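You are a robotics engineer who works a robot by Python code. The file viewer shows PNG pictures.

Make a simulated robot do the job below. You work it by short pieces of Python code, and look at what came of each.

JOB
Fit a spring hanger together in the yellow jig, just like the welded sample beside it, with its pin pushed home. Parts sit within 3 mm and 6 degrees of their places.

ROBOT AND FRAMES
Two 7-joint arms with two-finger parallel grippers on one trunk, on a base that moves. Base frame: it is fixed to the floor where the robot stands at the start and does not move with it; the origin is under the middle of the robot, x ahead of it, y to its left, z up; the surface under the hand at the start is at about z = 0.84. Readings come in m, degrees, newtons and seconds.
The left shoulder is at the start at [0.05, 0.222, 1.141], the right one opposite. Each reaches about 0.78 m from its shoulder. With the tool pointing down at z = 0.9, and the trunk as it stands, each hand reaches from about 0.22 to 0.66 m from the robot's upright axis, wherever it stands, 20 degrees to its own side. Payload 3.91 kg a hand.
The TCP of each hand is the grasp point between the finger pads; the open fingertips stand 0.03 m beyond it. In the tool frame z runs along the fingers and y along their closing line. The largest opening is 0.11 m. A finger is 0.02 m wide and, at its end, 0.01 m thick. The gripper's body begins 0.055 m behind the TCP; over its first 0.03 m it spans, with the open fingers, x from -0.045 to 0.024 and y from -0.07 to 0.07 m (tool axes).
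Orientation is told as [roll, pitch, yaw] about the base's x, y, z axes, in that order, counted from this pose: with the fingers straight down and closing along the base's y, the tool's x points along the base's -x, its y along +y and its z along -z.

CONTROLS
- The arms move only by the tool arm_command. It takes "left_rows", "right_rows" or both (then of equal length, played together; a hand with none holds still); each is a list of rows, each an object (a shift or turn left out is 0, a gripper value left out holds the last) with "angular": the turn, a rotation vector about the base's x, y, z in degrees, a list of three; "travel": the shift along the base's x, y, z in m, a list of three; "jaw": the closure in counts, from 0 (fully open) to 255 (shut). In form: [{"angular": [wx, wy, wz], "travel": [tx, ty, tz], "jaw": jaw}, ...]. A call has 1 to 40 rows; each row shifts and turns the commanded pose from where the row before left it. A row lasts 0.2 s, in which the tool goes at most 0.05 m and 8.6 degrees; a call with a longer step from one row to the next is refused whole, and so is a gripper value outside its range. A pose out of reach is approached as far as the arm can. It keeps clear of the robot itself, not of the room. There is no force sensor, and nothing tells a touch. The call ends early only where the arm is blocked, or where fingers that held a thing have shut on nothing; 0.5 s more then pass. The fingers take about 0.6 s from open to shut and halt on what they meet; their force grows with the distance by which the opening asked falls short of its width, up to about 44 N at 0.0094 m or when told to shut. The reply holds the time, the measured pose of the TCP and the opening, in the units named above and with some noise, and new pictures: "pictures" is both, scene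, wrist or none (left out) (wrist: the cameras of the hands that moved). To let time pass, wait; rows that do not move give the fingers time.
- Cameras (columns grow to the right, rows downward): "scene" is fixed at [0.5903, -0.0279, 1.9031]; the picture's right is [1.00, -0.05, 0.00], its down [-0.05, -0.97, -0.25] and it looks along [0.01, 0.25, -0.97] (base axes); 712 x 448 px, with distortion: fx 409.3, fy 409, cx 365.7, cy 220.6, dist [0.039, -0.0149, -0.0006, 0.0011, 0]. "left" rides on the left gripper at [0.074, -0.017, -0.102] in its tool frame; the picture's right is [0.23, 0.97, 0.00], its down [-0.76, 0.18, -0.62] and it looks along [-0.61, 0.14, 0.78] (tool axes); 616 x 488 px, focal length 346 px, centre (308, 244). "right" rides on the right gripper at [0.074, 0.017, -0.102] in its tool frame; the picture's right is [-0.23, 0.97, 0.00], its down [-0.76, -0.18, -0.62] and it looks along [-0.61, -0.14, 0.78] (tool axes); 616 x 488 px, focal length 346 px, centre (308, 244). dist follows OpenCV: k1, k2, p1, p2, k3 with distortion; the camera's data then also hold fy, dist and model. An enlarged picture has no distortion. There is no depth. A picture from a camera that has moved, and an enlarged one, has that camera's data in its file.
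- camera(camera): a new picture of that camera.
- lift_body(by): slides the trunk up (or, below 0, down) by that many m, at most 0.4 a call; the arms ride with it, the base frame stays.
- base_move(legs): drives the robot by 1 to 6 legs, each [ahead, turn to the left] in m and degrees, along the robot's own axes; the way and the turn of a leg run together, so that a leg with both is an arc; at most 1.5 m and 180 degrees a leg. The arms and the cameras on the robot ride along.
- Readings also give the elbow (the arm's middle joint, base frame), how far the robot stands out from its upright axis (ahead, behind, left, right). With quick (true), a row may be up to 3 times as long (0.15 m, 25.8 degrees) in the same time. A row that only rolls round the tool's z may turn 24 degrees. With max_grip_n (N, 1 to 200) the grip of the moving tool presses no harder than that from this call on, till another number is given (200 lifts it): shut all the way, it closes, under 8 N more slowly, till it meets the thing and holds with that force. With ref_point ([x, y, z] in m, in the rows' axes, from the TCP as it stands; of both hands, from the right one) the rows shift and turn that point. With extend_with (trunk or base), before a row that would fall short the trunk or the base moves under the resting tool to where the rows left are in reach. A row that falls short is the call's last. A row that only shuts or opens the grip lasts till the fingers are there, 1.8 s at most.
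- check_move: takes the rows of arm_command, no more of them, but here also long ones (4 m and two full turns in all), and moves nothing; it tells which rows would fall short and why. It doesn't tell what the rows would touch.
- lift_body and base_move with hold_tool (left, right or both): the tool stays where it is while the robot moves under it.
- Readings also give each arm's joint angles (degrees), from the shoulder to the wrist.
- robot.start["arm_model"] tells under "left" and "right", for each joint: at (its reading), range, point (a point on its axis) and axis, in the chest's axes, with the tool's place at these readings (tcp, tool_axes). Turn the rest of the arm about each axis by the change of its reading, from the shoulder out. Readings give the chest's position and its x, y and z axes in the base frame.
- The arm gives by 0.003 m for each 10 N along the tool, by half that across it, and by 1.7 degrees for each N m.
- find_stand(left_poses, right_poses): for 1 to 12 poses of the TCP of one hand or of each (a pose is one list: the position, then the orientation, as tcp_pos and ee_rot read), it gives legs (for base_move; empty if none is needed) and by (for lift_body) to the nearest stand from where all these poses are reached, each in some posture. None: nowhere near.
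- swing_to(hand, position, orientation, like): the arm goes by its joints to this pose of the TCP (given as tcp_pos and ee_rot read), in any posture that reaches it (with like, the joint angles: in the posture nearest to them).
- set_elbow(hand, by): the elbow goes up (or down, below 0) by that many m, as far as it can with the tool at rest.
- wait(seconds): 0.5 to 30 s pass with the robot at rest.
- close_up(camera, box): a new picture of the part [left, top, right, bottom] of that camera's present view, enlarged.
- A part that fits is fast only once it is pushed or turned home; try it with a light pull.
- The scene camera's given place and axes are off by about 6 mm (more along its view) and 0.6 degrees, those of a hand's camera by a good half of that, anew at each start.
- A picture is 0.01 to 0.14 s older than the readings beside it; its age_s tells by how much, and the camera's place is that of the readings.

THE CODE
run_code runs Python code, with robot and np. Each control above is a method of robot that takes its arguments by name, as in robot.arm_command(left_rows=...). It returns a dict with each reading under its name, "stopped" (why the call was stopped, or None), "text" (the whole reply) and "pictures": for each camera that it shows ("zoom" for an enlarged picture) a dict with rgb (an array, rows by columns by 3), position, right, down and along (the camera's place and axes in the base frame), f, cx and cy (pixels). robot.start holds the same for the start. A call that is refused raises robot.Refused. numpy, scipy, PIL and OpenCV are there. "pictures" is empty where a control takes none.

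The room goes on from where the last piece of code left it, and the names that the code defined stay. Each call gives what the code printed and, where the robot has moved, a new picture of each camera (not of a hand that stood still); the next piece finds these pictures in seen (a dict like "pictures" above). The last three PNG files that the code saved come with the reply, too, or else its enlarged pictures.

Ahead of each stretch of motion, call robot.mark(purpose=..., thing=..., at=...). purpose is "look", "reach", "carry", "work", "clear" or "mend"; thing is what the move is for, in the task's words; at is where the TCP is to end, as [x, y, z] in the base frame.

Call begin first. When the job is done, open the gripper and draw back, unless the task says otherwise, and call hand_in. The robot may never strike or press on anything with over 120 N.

Request:
begin()

```text
The code runs in /workdir/runs/start0.
clock: 0.0
left_tcp_pos: [0.2163, 0.2641, 1.1837]
left_ee_rot: [-0.1, 0.0, -0.1]
left_opening: 0.1103
left_joint angles: [14.4, 122.1, 31.3, 128.8, -35.5, 100.1, -130.7]
left_elbow: [0.0263, 0.4683, 1.3045]
right_tcp_pos: [0.3401, 0.0332, 1.1717]
right_ee_rot: [0.0, 0.0, 0.0]
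right_opening: 0.1099
right_joint angles: [117.5, 7.8, -78.2, 89.3, -62.0, 104.3, -92.1]
right_elbow: [0.3131, -0.2416, 1.2812]
trunk travel left (down, up): [-0.383, 0.099]
robot x, y, heading: [-0.0017, 0.0027, -0.1]
stands out: [0.39, 0.293, 0.542, 0.301]
chest position: [-0.0003, -0.0006, 1.1416]
chest axes: [[1.0, 0.0, 0.0], [0.0, 1.0, 0.0], [0.0, 0.0, 1.0]]
at 0 s; pictures: scene, right, left
```

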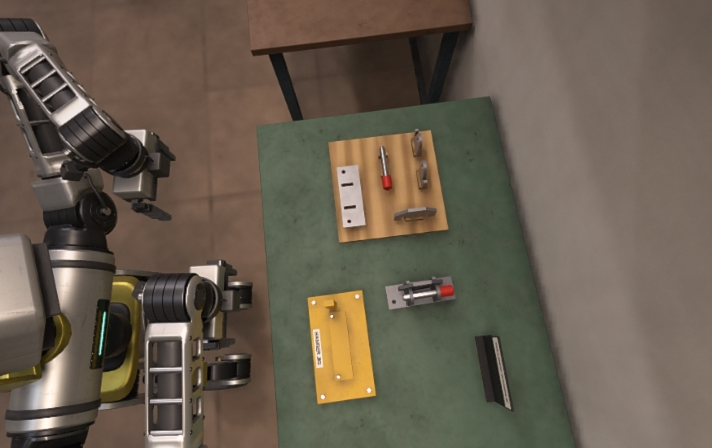

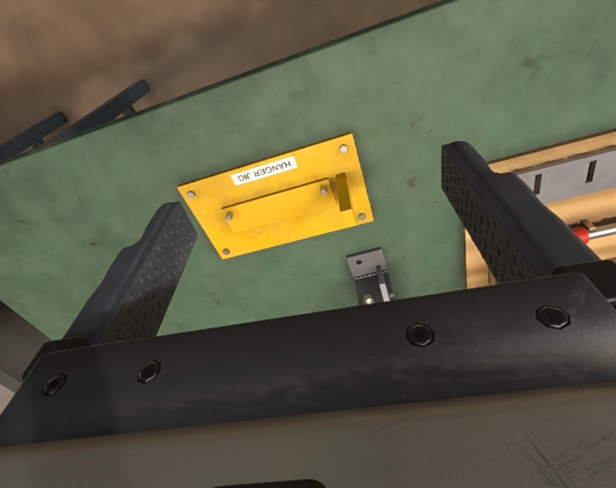

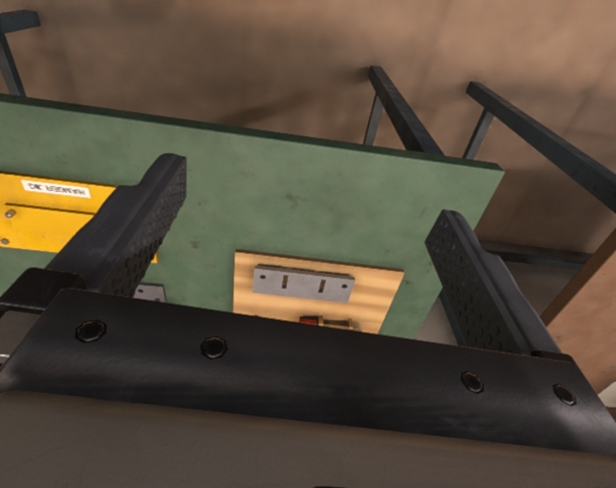

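```python
from PIL import Image
import json
print(robot.start.keys())
print(robot.start['arm_model'])
for k,v in robot.start['pictures'].items():
    print(k,{a:b for a,b in v.items() if a!='rgb'})
def zoom(cam,box,name=None):
    r=robot.close_up(camera=cam,box=box)
    p=r['pictures']['zoom']
    if name: Image.fromarray(p['rgb']).save(name)
    return p
zb=zoom('scene',[320,120,460,250],'zb.png')
zs=zoom('scene',[375,255,465,325],'zs.png')
zj=zoom('scene',[280,280,410,410],'zj.png')
print({a:b for a,b in zb.items() if a!='rgb'},zb['rgb'].shape)
```

```text
dict_keys(['stopped', 'text', 'clock', 'left_tcp_pos', 'left_ee_rot', 'left_opening', 'left_joint angles', 'left_elbow', 'right_tcp_pos', 'right_ee_rot', 'right_opening', 'right_joint angles', 'right_elbow', 'trunk travel left (down, up)', 'robot x, y, heading', 'stands out', 'chest position', 'chest axes', 'pictures', 'arm_model'])
{'left': {'at': [14.42, 122.11, 31.3, 128.79, -35.49, 100.11, -130.73], 'range': [[-66.0, 170.0], [-23.0, 147.0], [-147.0, 147.0], [2.0, 144.0], [-164.0, 164.0], [-115.0, 115.0], [-172.0, 172.0]], 'point': [[0.05, 0.1578, 0.0], [0.05, 0.2222, 0.0], [0.0382, 0.2979, 0.046], [0.025, 0.4688, 0.166], [0.0911, 0.4098, 0.1982], [0.2169, 0.2637, 0.2326], [0.2169, 0.2637, 0.1776]], 'axis': [[0.0, -1.0, 0.0], [0.9685, 0.0, 0.249], [0.1324, -0.847, -0.5148], [0.6834, 0.4542, -0.5716], [-0.6425, 0.7459, -0.1755], [0.7577, 0.6526, 0.0], [-0.0001, 0.0, 1.0]], 'slides': [False, False, False, False, False, False, False], 'tcp': [0.2169, 0.2637, 0.0426], 'tool_axes': [[-1.0, -0.0001, -0.0001], [-0.0001, 1.0, 0.0], [0.0001, 0.0, -1.0]]}, 'right': {'at': [117.52, 7.8, -78.23, 89.29, -62.03, 104.27, -92.05], 'range': [[-66.0, 170.0], [-23.0, 147.0], [-147.0, 147.0], [2.0, 144.0], [-164.0, 164.0], [-115.0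, 115.0], [-172.0, 172.0]], 'point': [[0.05, -0.1578, 0.0], [0.05, -0.2222, 0.0], [0.1284, -0.2344, 0.0409], [0.312, -0.2432, 0.1411], [0.3327, -0.157, 0.173], [0.3394, 0.0327, 0.2216], [0.3395, 0.0327, 0.1666]], 'axis': [[0.0, -1.0, 0.0], [0.462, 0.0, -0.8869], [0.8787, -0.1357, 0.4578], [-0.4769, -0.202, 0.8554], [0.0344, 0.9682, 0.2478], [-0.9994, 0.0357, -0.0004], [0.0005, 0.0015, -1.0]], 'slides': [False, False, False, False, False, False, False], 'tcp': [0.3395, 0.0329, 0.0316], 'tool_axes': [[-1.0, -0.0002, -0.0005], [-0.0002, 1.0, 0.0015], [0.0005, 0.0015, -1.0]]}}
scene {'position': array([ 0.5903, -0.0279,  1.9031]), 'right': array([ 0.9985, -0.0548,  0.    ]), 'down': array([-0.053 , -0.9655, -0.2548]), 'along': array([ 0.014 ,  0.2544, -0.967 ]), 'f': 409.3, 'cx': 365.7, 'cy': 220.6, 'fy': 409.0, 'dist': array([ 0.039 , -0.0149, -0.0006,  0.0011,  0.    ]), 'model': 'radial', 'age_s': 0.087}
right {'position': array([0.2647, 0.0499, 1.2739]), 'right': array([0.2266, 0.974 , 0.0012]), 'down': array([ 0.7621, -0.1782,  0.6224]), 'along': array([ 0.6064, -0.1401, -0.7827]), 'f': 345.9, 'cx': 308.0, 'cy': 244.0, 'age_s': 0.044}
left {'position': array([0.1424, 0.2463, 1.2866]), 'right': array([-2.271e-01,  9.739e-01,  9.000e-04]), 'down': array([0.7618, 0.1771, 0.623 ]), 'along': array([ 0.6066,  0.1422, -0.7821]), 'f': 345.9, 'cx': 308.0, 'cy': 244.0, 'age_s': 0.046}
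{'position': array([ 0.5903, -0.0279,  1.9031]), 'right': array([ 0.9985, -0.0548,  0.    ]), 'down': array([-0.053 , -0.9655, -0.2548]), 'along': array([ 0.014 ,  0.2544, -0.967 ]), 'f': 1416.0, 'cx': 272.3, 'cy': 347.0, 'age_s': 0.087} (449, 712, 3)
at 0 s; pictures: zb.png, zs.png, zj.png
```

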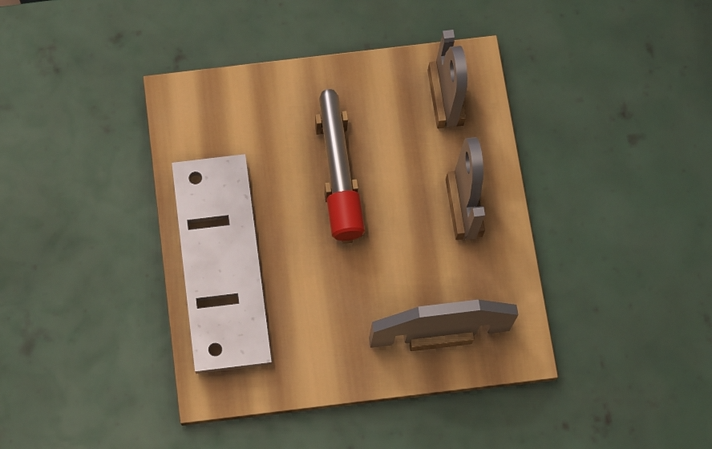

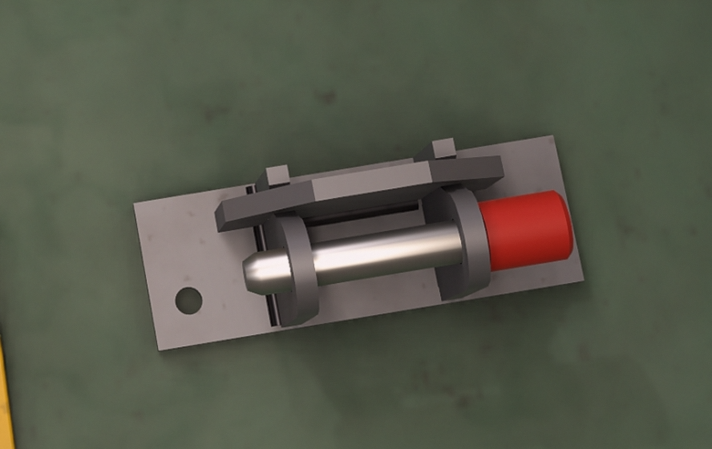

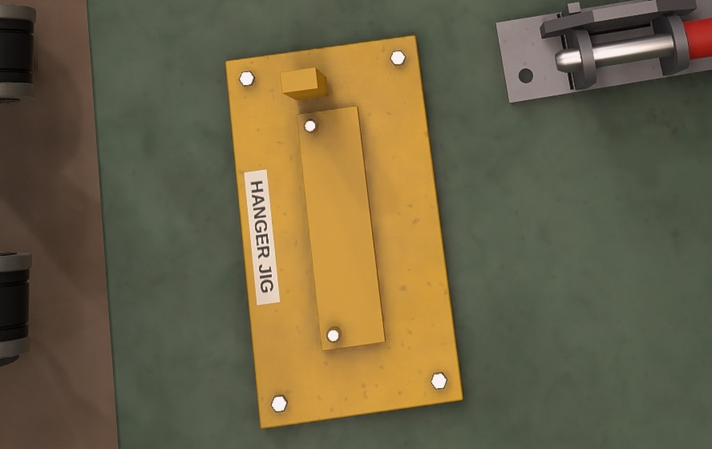

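```python
z1=zoom('scene',[395,122,445,197],'z1.png')
z2=zoom('scene',[385,195,450,235],'z2.png')
z3=zoom('scene',[325,160,380,235],'z3.png')
```

```text
at 0 s; pictures: z1.png, z2.png, z3.png
```

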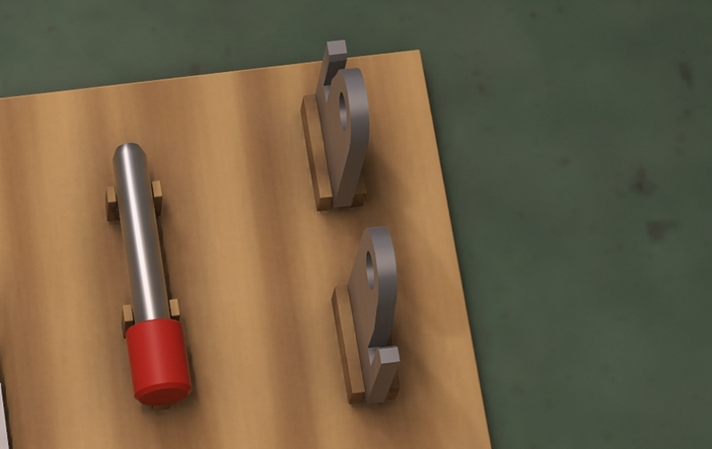

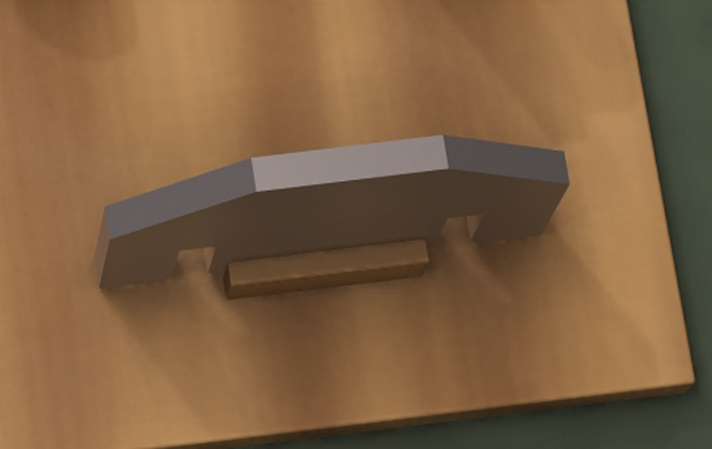

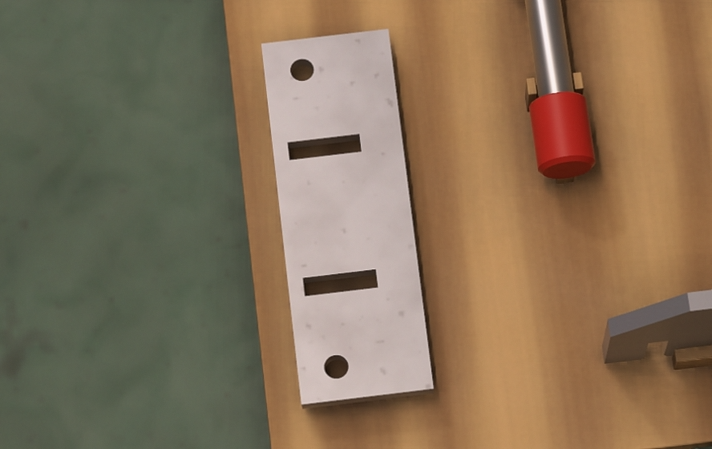

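```python
z4=zoom('right',[170,120,390,270],'z4.png')
z5=zoom('right',[320,230,420,320],'z5.png')
z6=zoom('left',[230,240,410,340],'z6.png')
```

```text
at 0 s; pictures: z4.png, z5.png, z6.png
```

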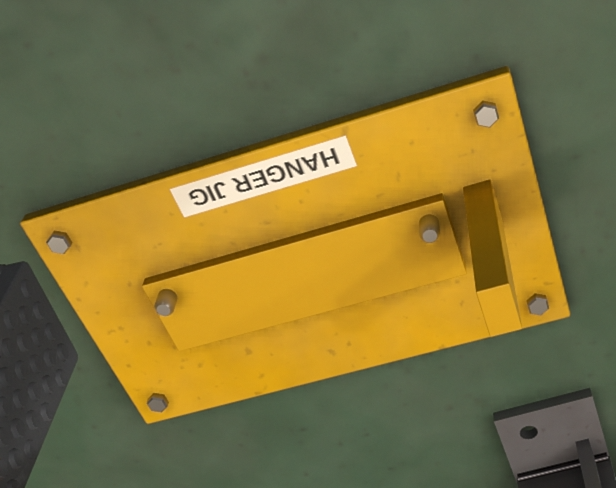

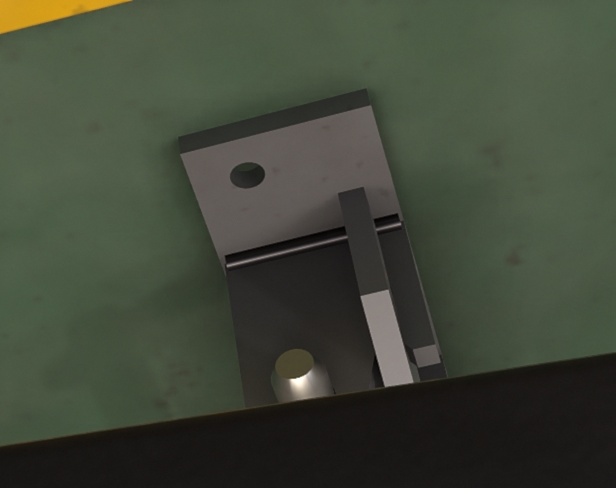

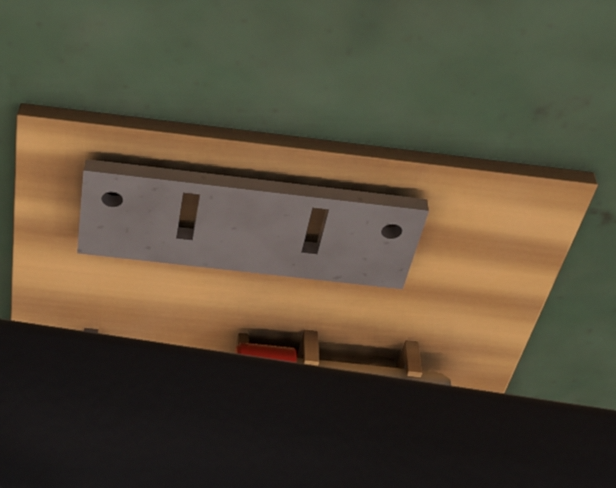

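```python
import cv2, pickle
from scipy.spatial.transform import Rotation as Rot
from scipy.optimize import least_squares
np.set_printoptions(precision=4,suppress=True,linewidth=160)
def camR(p):
    M=np.array([p['right'],p['down'],p['along']],float).T
    U,S,Vt=np.linalg.svd(M); return U@Vt
def ray(p,uv):
    d=camR(p)@np.array([(uv[0]-p['cx'])/p['f'],(uv[1]-p['cy'])/p['f'],1.0])
    return np.array(p['position'],float),d/np.linalg.norm(d)
def onz(p,uv,z):
    o,d=ray(p,uv); return o+d*(z-o[2])/d[2]
def proj(p,X):
    X=np.atleast_2d(X); c=(X-np.array(p['position']))@camR(p)
    return np.c_[p['cx']+p['f']*c[:,0]/c[:,2],p['cy']+p['f']*c[:,1]/c[:,2]]
def tri(obs):
    A=np.zeros((3,3));b=np.zeros(3);rs=[]
    for p,uv in obs:
        o,d=ray(p,uv);P=np.eye(3)-np.outer(d,d);A+=P;b+=P@o;rs.append((o,P))
    X=np.linalg.solve(A,b)
    return X,[round(float(np.linalg.norm(P@(X-o)))*1000,2) for o,P in rs]
for n,p in dict(zs=zs,zj=zj,z1=z1,z2=z2,z3=z3,z4=z4,z5=z5,z6=z6).items(): print(n,p['f'],p['cx'],p['cy'],p['position'])
print('jig corners')
for a,b in [((226,61),(510,71)),((415,36),(570,316)),((463,399),(147,423)),((261,428),(21,221)),((310,126),(430,235)),((333,335),(163,309)),((281,71),(508,285)),((316,68),(522,328))]:
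    print(tri([(zj,a),(z4,b)]))
print('plate')
for a,b in [((262,43),(428,210)),((388,29),(404,288)),((433,388),(78,252)),((301,404),(84,170)),((301,70),(391,231)),((336,367),(112,199))]:
    print(tri([(z3,a),(z6,b)]))
print('board')
for a,b in [((144,76),(597,183)),((180,422),(18,113))]:
    print(tri([(zb,a),(z6,b)]))
print('sample')
for a,b in [((134,203),(371,105)),((159,350),(181,153)),((189,300),(247,175))]:
    print(tri([(zs,a),(z5,b)]))
zr=zoom('scene',[0,150,330,448],'zr.png')
zt=zoom('scene',[220,0,520,200],'zt.png')
zo=zoom('scene',[440,320,560,420],'zo.png')
```

```text
zs 2628.3 8.5 -220.4 [ 0.5903 -0.0279  1.9031]
zj 1425.8 428.0 -207.0 [ 0.5903 -0.0279  1.9031]
z1 2454.6 31.2 589.9 [ 0.5903 -0.0279  1.9031]
z2 4496.3 -212.2 285.9 [ 0.5903 -0.0279  1.9031]
z3 2449.3 435.0 362.5 [ 0.5903 -0.0279  1.9031]
z4 968.6 386.4 381.2 [0.2647 0.0499 1.2739]
z5 1875.7 -28.2 75.9 [0.2647 0.0499 1.2739]
z6 1183.8 266.9 86.6 [0.1424 0.2463 1.2866]
jig corners
(array([0.4442, 0.0635, 0.8221]), [5.41, 5.41])
(array([0.5861, 0.0742, 0.8302]), [6.12, 6.12])
(array([ 0.6076, -0.1823,  0.8279]), [3.18, 3.18])
(array([ 0.4649, -0.1954,  0.8226]), [2.0, 2.0])
(array([0.5078, 0.0113, 0.8475]), [4.9, 4.9])
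(array([ 0.5194, -0.1335,  0.8475]), [2.82, 2.82])
(array([0.4952, 0.0455, 0.925 ]), [4.35, 4.35])
(array([0.5188, 0.0472, 0.9249]), [5.31, 5.31])
plate
(array([0.5344, 0.4134, 0.8541]), [8.96, 8.96])
(array([0.5925, 0.418 , 0.8542]), [9.79, 9.79])
(array([0.6058, 0.2454, 0.8529]), [8.52, 8.52])
(array([0.5472, 0.241 , 0.8529]), [8.22, 8.22])
(array([0.552 , 0.399 , 0.8551]), [9.15, 9.15])
(array([0.5633, 0.2572, 0.8533]), [8.42, 8.42])
board
(array([0.512 , 0.4984, 0.8371]), [9.66, 9.66])
(array([0.5337, 0.2048, 0.8348]), [7.56, 7.56])
sample
(array([0.647 , 0.0807, 0.83  ]), [6.14, 6.14])
(array([0.6536, 0.0215, 0.8289]), [5.61, 5.61])
(array([0.6668, 0.0404, 0.8297]), [5.59, 5.59])
at 0 s; pictures: zr.png, zt.png, zo.png
```

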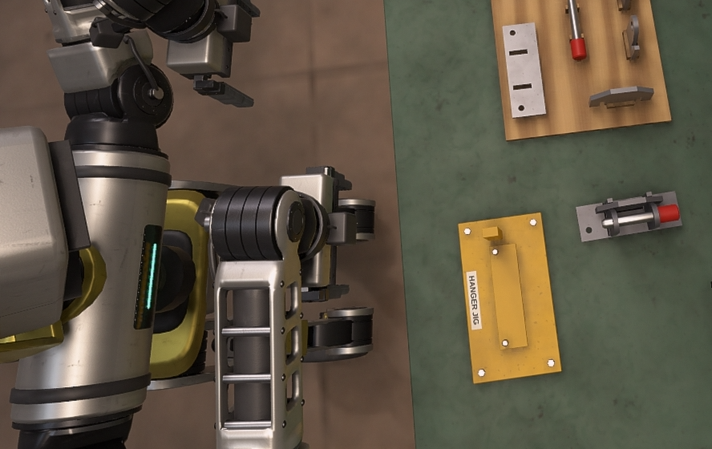

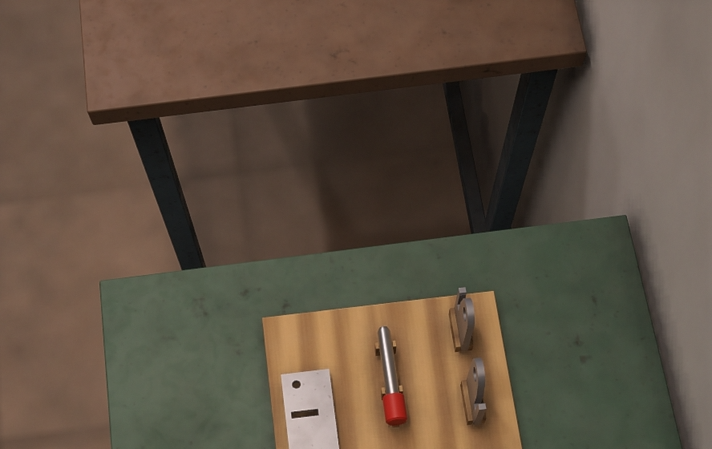

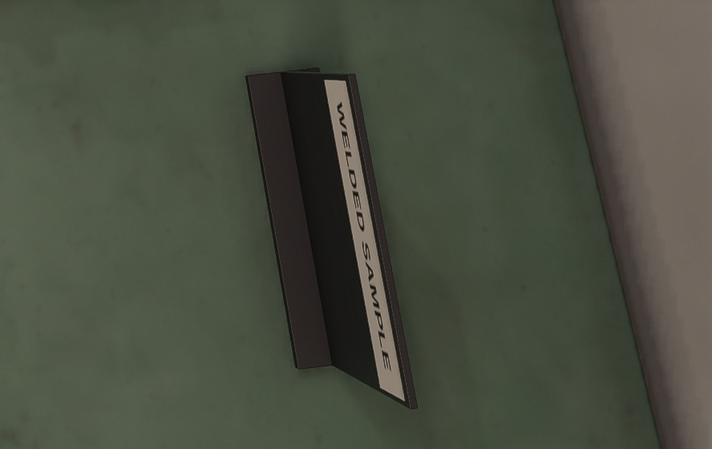

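```python
import time
t=time.time()
for i in range(4):
    r=robot.camera(camera='left'); p=r['pictures']['left']; print(p['position'],p['along'],p['right'])
print(r.keys(), r['text'], time.time()-t)
t=time.time()
r=robot.close_up(camera='left',box=[100,100,100+616/6,100+488/6]);print(r['text'],{a:b for a,b in r['pictures']['zoom'].items() if a!='rgb'},time.time()-t)
r=robot.close_up(camera='left',box=[100,100,254,222]);print(r['text'],{a:b for a,b in r['pictures']['zoom'].items() if a!='rgb'},time.time()-t)
```

```text
[0.1424 0.2463 1.2866] [ 0.6066  0.1422 -0.7821] [-0.2271  0.9739  0.0009]
[0.1424 0.2463 1.2866] [ 0.6066  0.1422 -0.7821] [-0.2271  0.9739  0.0009]
[0.1424 0.2463 1.2866] [ 0.6066  0.1422 -0.7821] [-0.2271  0.9739  0.0009]
[0.1424 0.2463 1.2866] [ 0.6066  0.1422 -0.7821] [-0.2271  0.9739  0.0009]
dict_keys(['stopped', 'text', 'taken', 'pictures']) taken 1.6151700019836426
6.00 times; it has an f, cx and cy of its own {'position': array([0.1424, 0.2463, 1.2866]), 'right': array([-0.2271,  0.9739,  0.0009]), 'down': array([0.7618, 0.1771, 0.623 ]), 'along': array([ 0.6066,  0.1422, -0.7821]), 'f': 2074.9, 'cx': 1247.6, 'cy': 863.9, 'age_s': 0.046} 0.5048971176147461
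4.00 times; it has an f, cx and cy of its own {'position': array([0.1424, 0.2463, 1.2866]), 'right': array([-0.2271,  0.9739,  0.0009]), 'down': array([0.7618, 0.1771, 0.623 ]), 'along': array([ 0.6066,  0.1422, -0.7821]), 'f': 1383.7, 'cx': 832.0, 'cy': 576.0, 'age_s': 0.046} 1.0060484409332275
at 0 s; pictures: 018_zoom.png, 019_zoom.png
```

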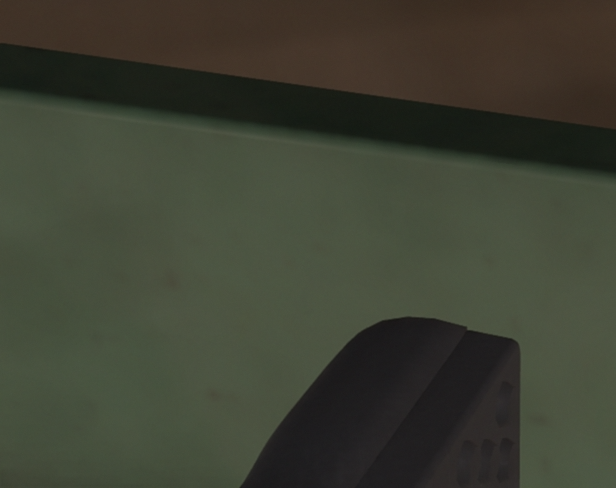

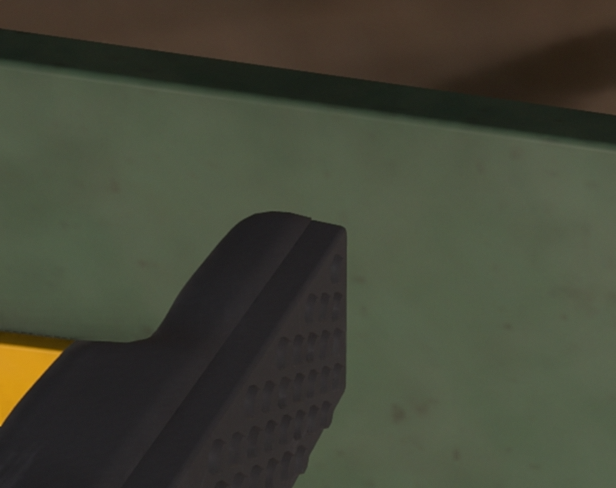

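```python
V={}
BASE={'scene':(712,448,409.3,365.7,220.6),'left':(616,488,345.9,308.,244.),'right':(616,488,345.9,308.,244.)}
def mosaic(cam,box=None,s=6,name=None):
    W,H,f,cx,cy=BASE[cam]
    if box is None: box=[0,0,W,H]
    l,t,r_,b=box
    F=f*s;CX=(cx-l)*s;CY=(cy-t)*s
    ow,oh=int((r_-l)*s),int((b-t)*s)
    acc=np.zeros((oh,ow,3),np.float32);wt=np.zeros((oh,ow),np.float32)
    tw,th=W/s,H/s
    nx=max(1,int(np.ceil((r_-l-tw)/(tw*0.93)))+1);ny=max(1,int(np.ceil((b-t-th)/(th*0.93)))+1)
    for y in np.linspace(t,max(t,b-th),ny):
        for x in np.linspace(l,max(l,r_-tw),nx):
            x=min(x,W-tw);y=min(y,H-th)
            p=robot.close_up(camera=cam,box=[float(x),float(y),float(min(W,x+tw)),float(min(H,y+th))])['pictures']['zoom']
            k=F/p['f']
            M=np.array([[k,0,k*(0.5-p['cx'])+CX-0.5],[0,k,k*(0.5-p['cy'])+CY-0.5]])
            h,w=p['rgb'].shape[:2]
            m=np.minimum(np.minimum(np.arange(w),np.arange(w)[::-1])[None,:],np.minimum(np.arange(h),np.arange(h)[::-1])[:,None]).clip(0,30).astype(np.float32)+0.01
            im=cv2.warpAffine(p['rgb'].astype(np.float32),M,(ow,oh),flags=cv2.INTER_CUBIC,borderMode=cv2.BORDER_REPLICATE)
            mm=cv2.warpAffine(m,M,(ow,oh))
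            acc+=im*mm[...,None];wt+=mm
    out=dict(p);out.update(rgb=(acc/np.maximum(wt,1e-6)[...,None]).clip(0,255).astype(np.uint8),f=F,cx=CX,cy=CY,cam=cam,box=box,s=s)
    if name: V[name]=out
    return out
def show(p,box=None,name='v.png',W=1100,gamma=1.0,lines=None,pts=None,grid=None):
    im=p['rgb']
    if box is None: box=[0,0,im.shape[1],im.shape[0]]
    l,t,r_,b=box;k=min(W/(r_-l),W*0.8/(b-t))
    M=np.array([[k,0,k*(0.5-l)-0.5],[0,k,k*(0.5-t)-0.5]])
    src=im if k>0.7 else cv2.GaussianBlur(im,(0,0),0.4/k)
    o=cv2.warpAffine(src,M,(int((r_-l)*k),int((b-t)*k)),flags=cv2.INTER_CUBIC)
    o=np.ascontiguousarray((255*(o/255.)**gamma).astype(np.uint8))
    T=lambda q:((np.asarray(q)-[l,t])*k-0.5)
    if grid:
        for x in range(int(np.ceil(l/grid)*grid),int(r_),grid):
            X=int((x-l)*k);cv2.line(o,(X,0),(X,8),(0,255,255),1);cv2.putText(o,str(x),(X-14,20),0,0.38,(0,255,255),1)
            for y in range(int(np.ceil(t/grid)*grid),int(b),grid): cv2.circle(o,(X,int((y-t)*k)),1,(0,255,255),-1)
        for y in range(int(np.ceil(t/grid)*grid),int(b),grid):
            Y=int((y-t)*k);cv2.line(o,(0,Y),(8,Y),(0,255,255),1);cv2.putText(o,str(y),(10,Y+4),0,0.38,(0,255,255),1)
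    for L in (lines or []):
        cv2.polylines(o,[np.round(T(L)*16).astype(np.int32)],False,(0,255,0),1,cv2.LINE_AA,4)
    for i,P in enumerate(pts or []):
        for q in np.atleast_2d(P):
            if len(q): cv2.circle(o,tuple(int(v) for v in np.round(T(q)*16)),16,[(0,255,0),(255,0,255),(0,160,255)][i%3],-1,cv2.LINE_AA,4)
    Image.fromarray(o).save(name)
t=time.time()
mosaic('scene',[100,110,480,420],name='S0')
mosaic('left',[0,130,616,350],name='L0')
mosaic('right',[140,110,616,320],name='R0')
print(time.time()-t)
show(V['S0'],name='a.png',grid=200);show(V['L0'],name='b.png',grid=200,gamma=0.7);show(V['R0'],name='c.png',grid=200,gamma=0.7)
```

```text
51.65858578681946
at 0 s; pictures: a.png, b.png, c.png
```

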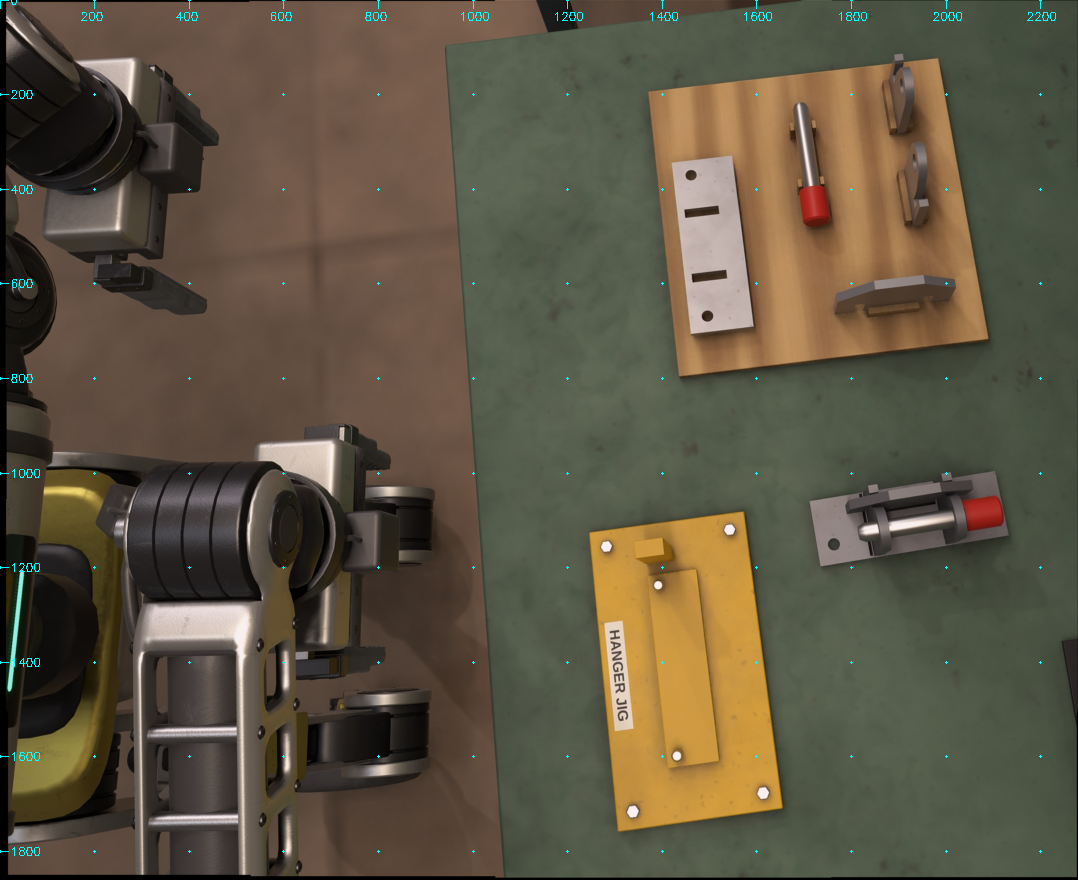

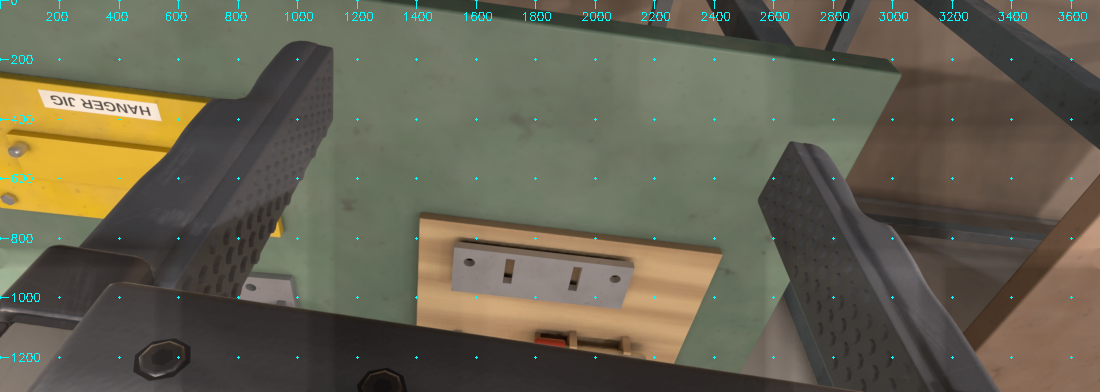

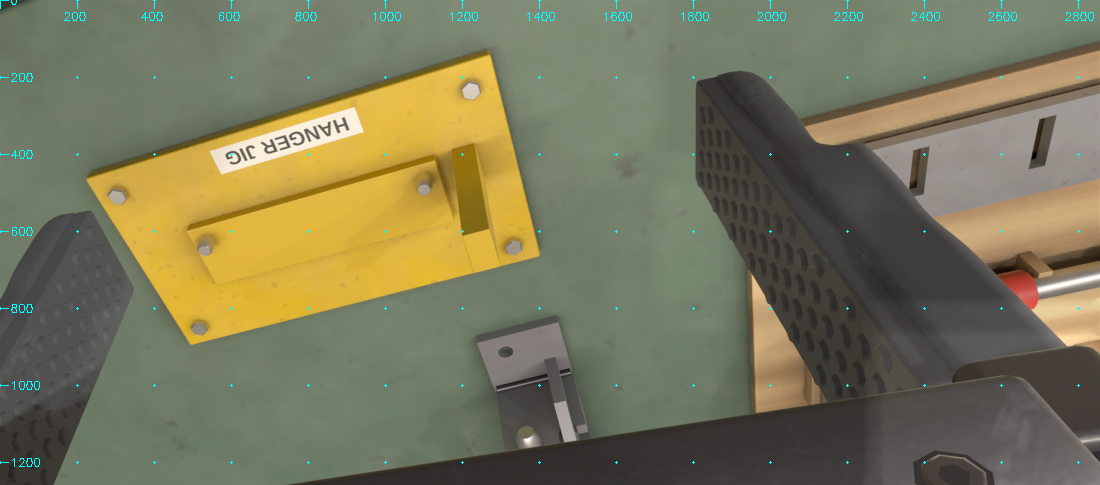

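```python
def multi(items,name,gamma=0.6,W=520,grid=50,cols=2):
    ims=[]
    for it in items:
        p,box=it[:2];kw=it[2] if len(it)>2 else {}
        show(p,box,'/tmp/_t.png',W=W,gamma=gamma,grid=grid,**kw);ims.append(np.array(Image.open('/tmp/_t.png')))
    h=max(i.shape[0] for i in ims);w=max(i.shape[1] for i in ims)
    rows=(len(ims)+cols-1)//cols
    o=np.zeros((rows*(h+4),cols*(w+4),3),np.uint8)
    for k,i in enumerate(ims): o[(k//cols)*(h+4):(k//cols)*(h+4)+i.shape[0],(k%cols)*(w+4):(k%cols)*(w+4)+i.shape[1]]=i
    Image.fromarray(o).save(name)
multi([(V['L0'],[900,100,1300,450]),(V['L0'],[2450,420,2850,770]),(V['R0'],[50,500,450,850]),(V['R0'],[1650,150,2050,500])],'a.png',W=620)
show(V['S0'],[1690,960,2160,1230],'b.png',W=1300,gamma=0.6,grid=50)
multi([(V['S0'],[1810,100,2000,300]),(V['S0'],[1840,290,2030,490])],'c.png',W=800,grid=20)
```

```text
at 0 s; pictures: b.png, _t.png, c.png
```

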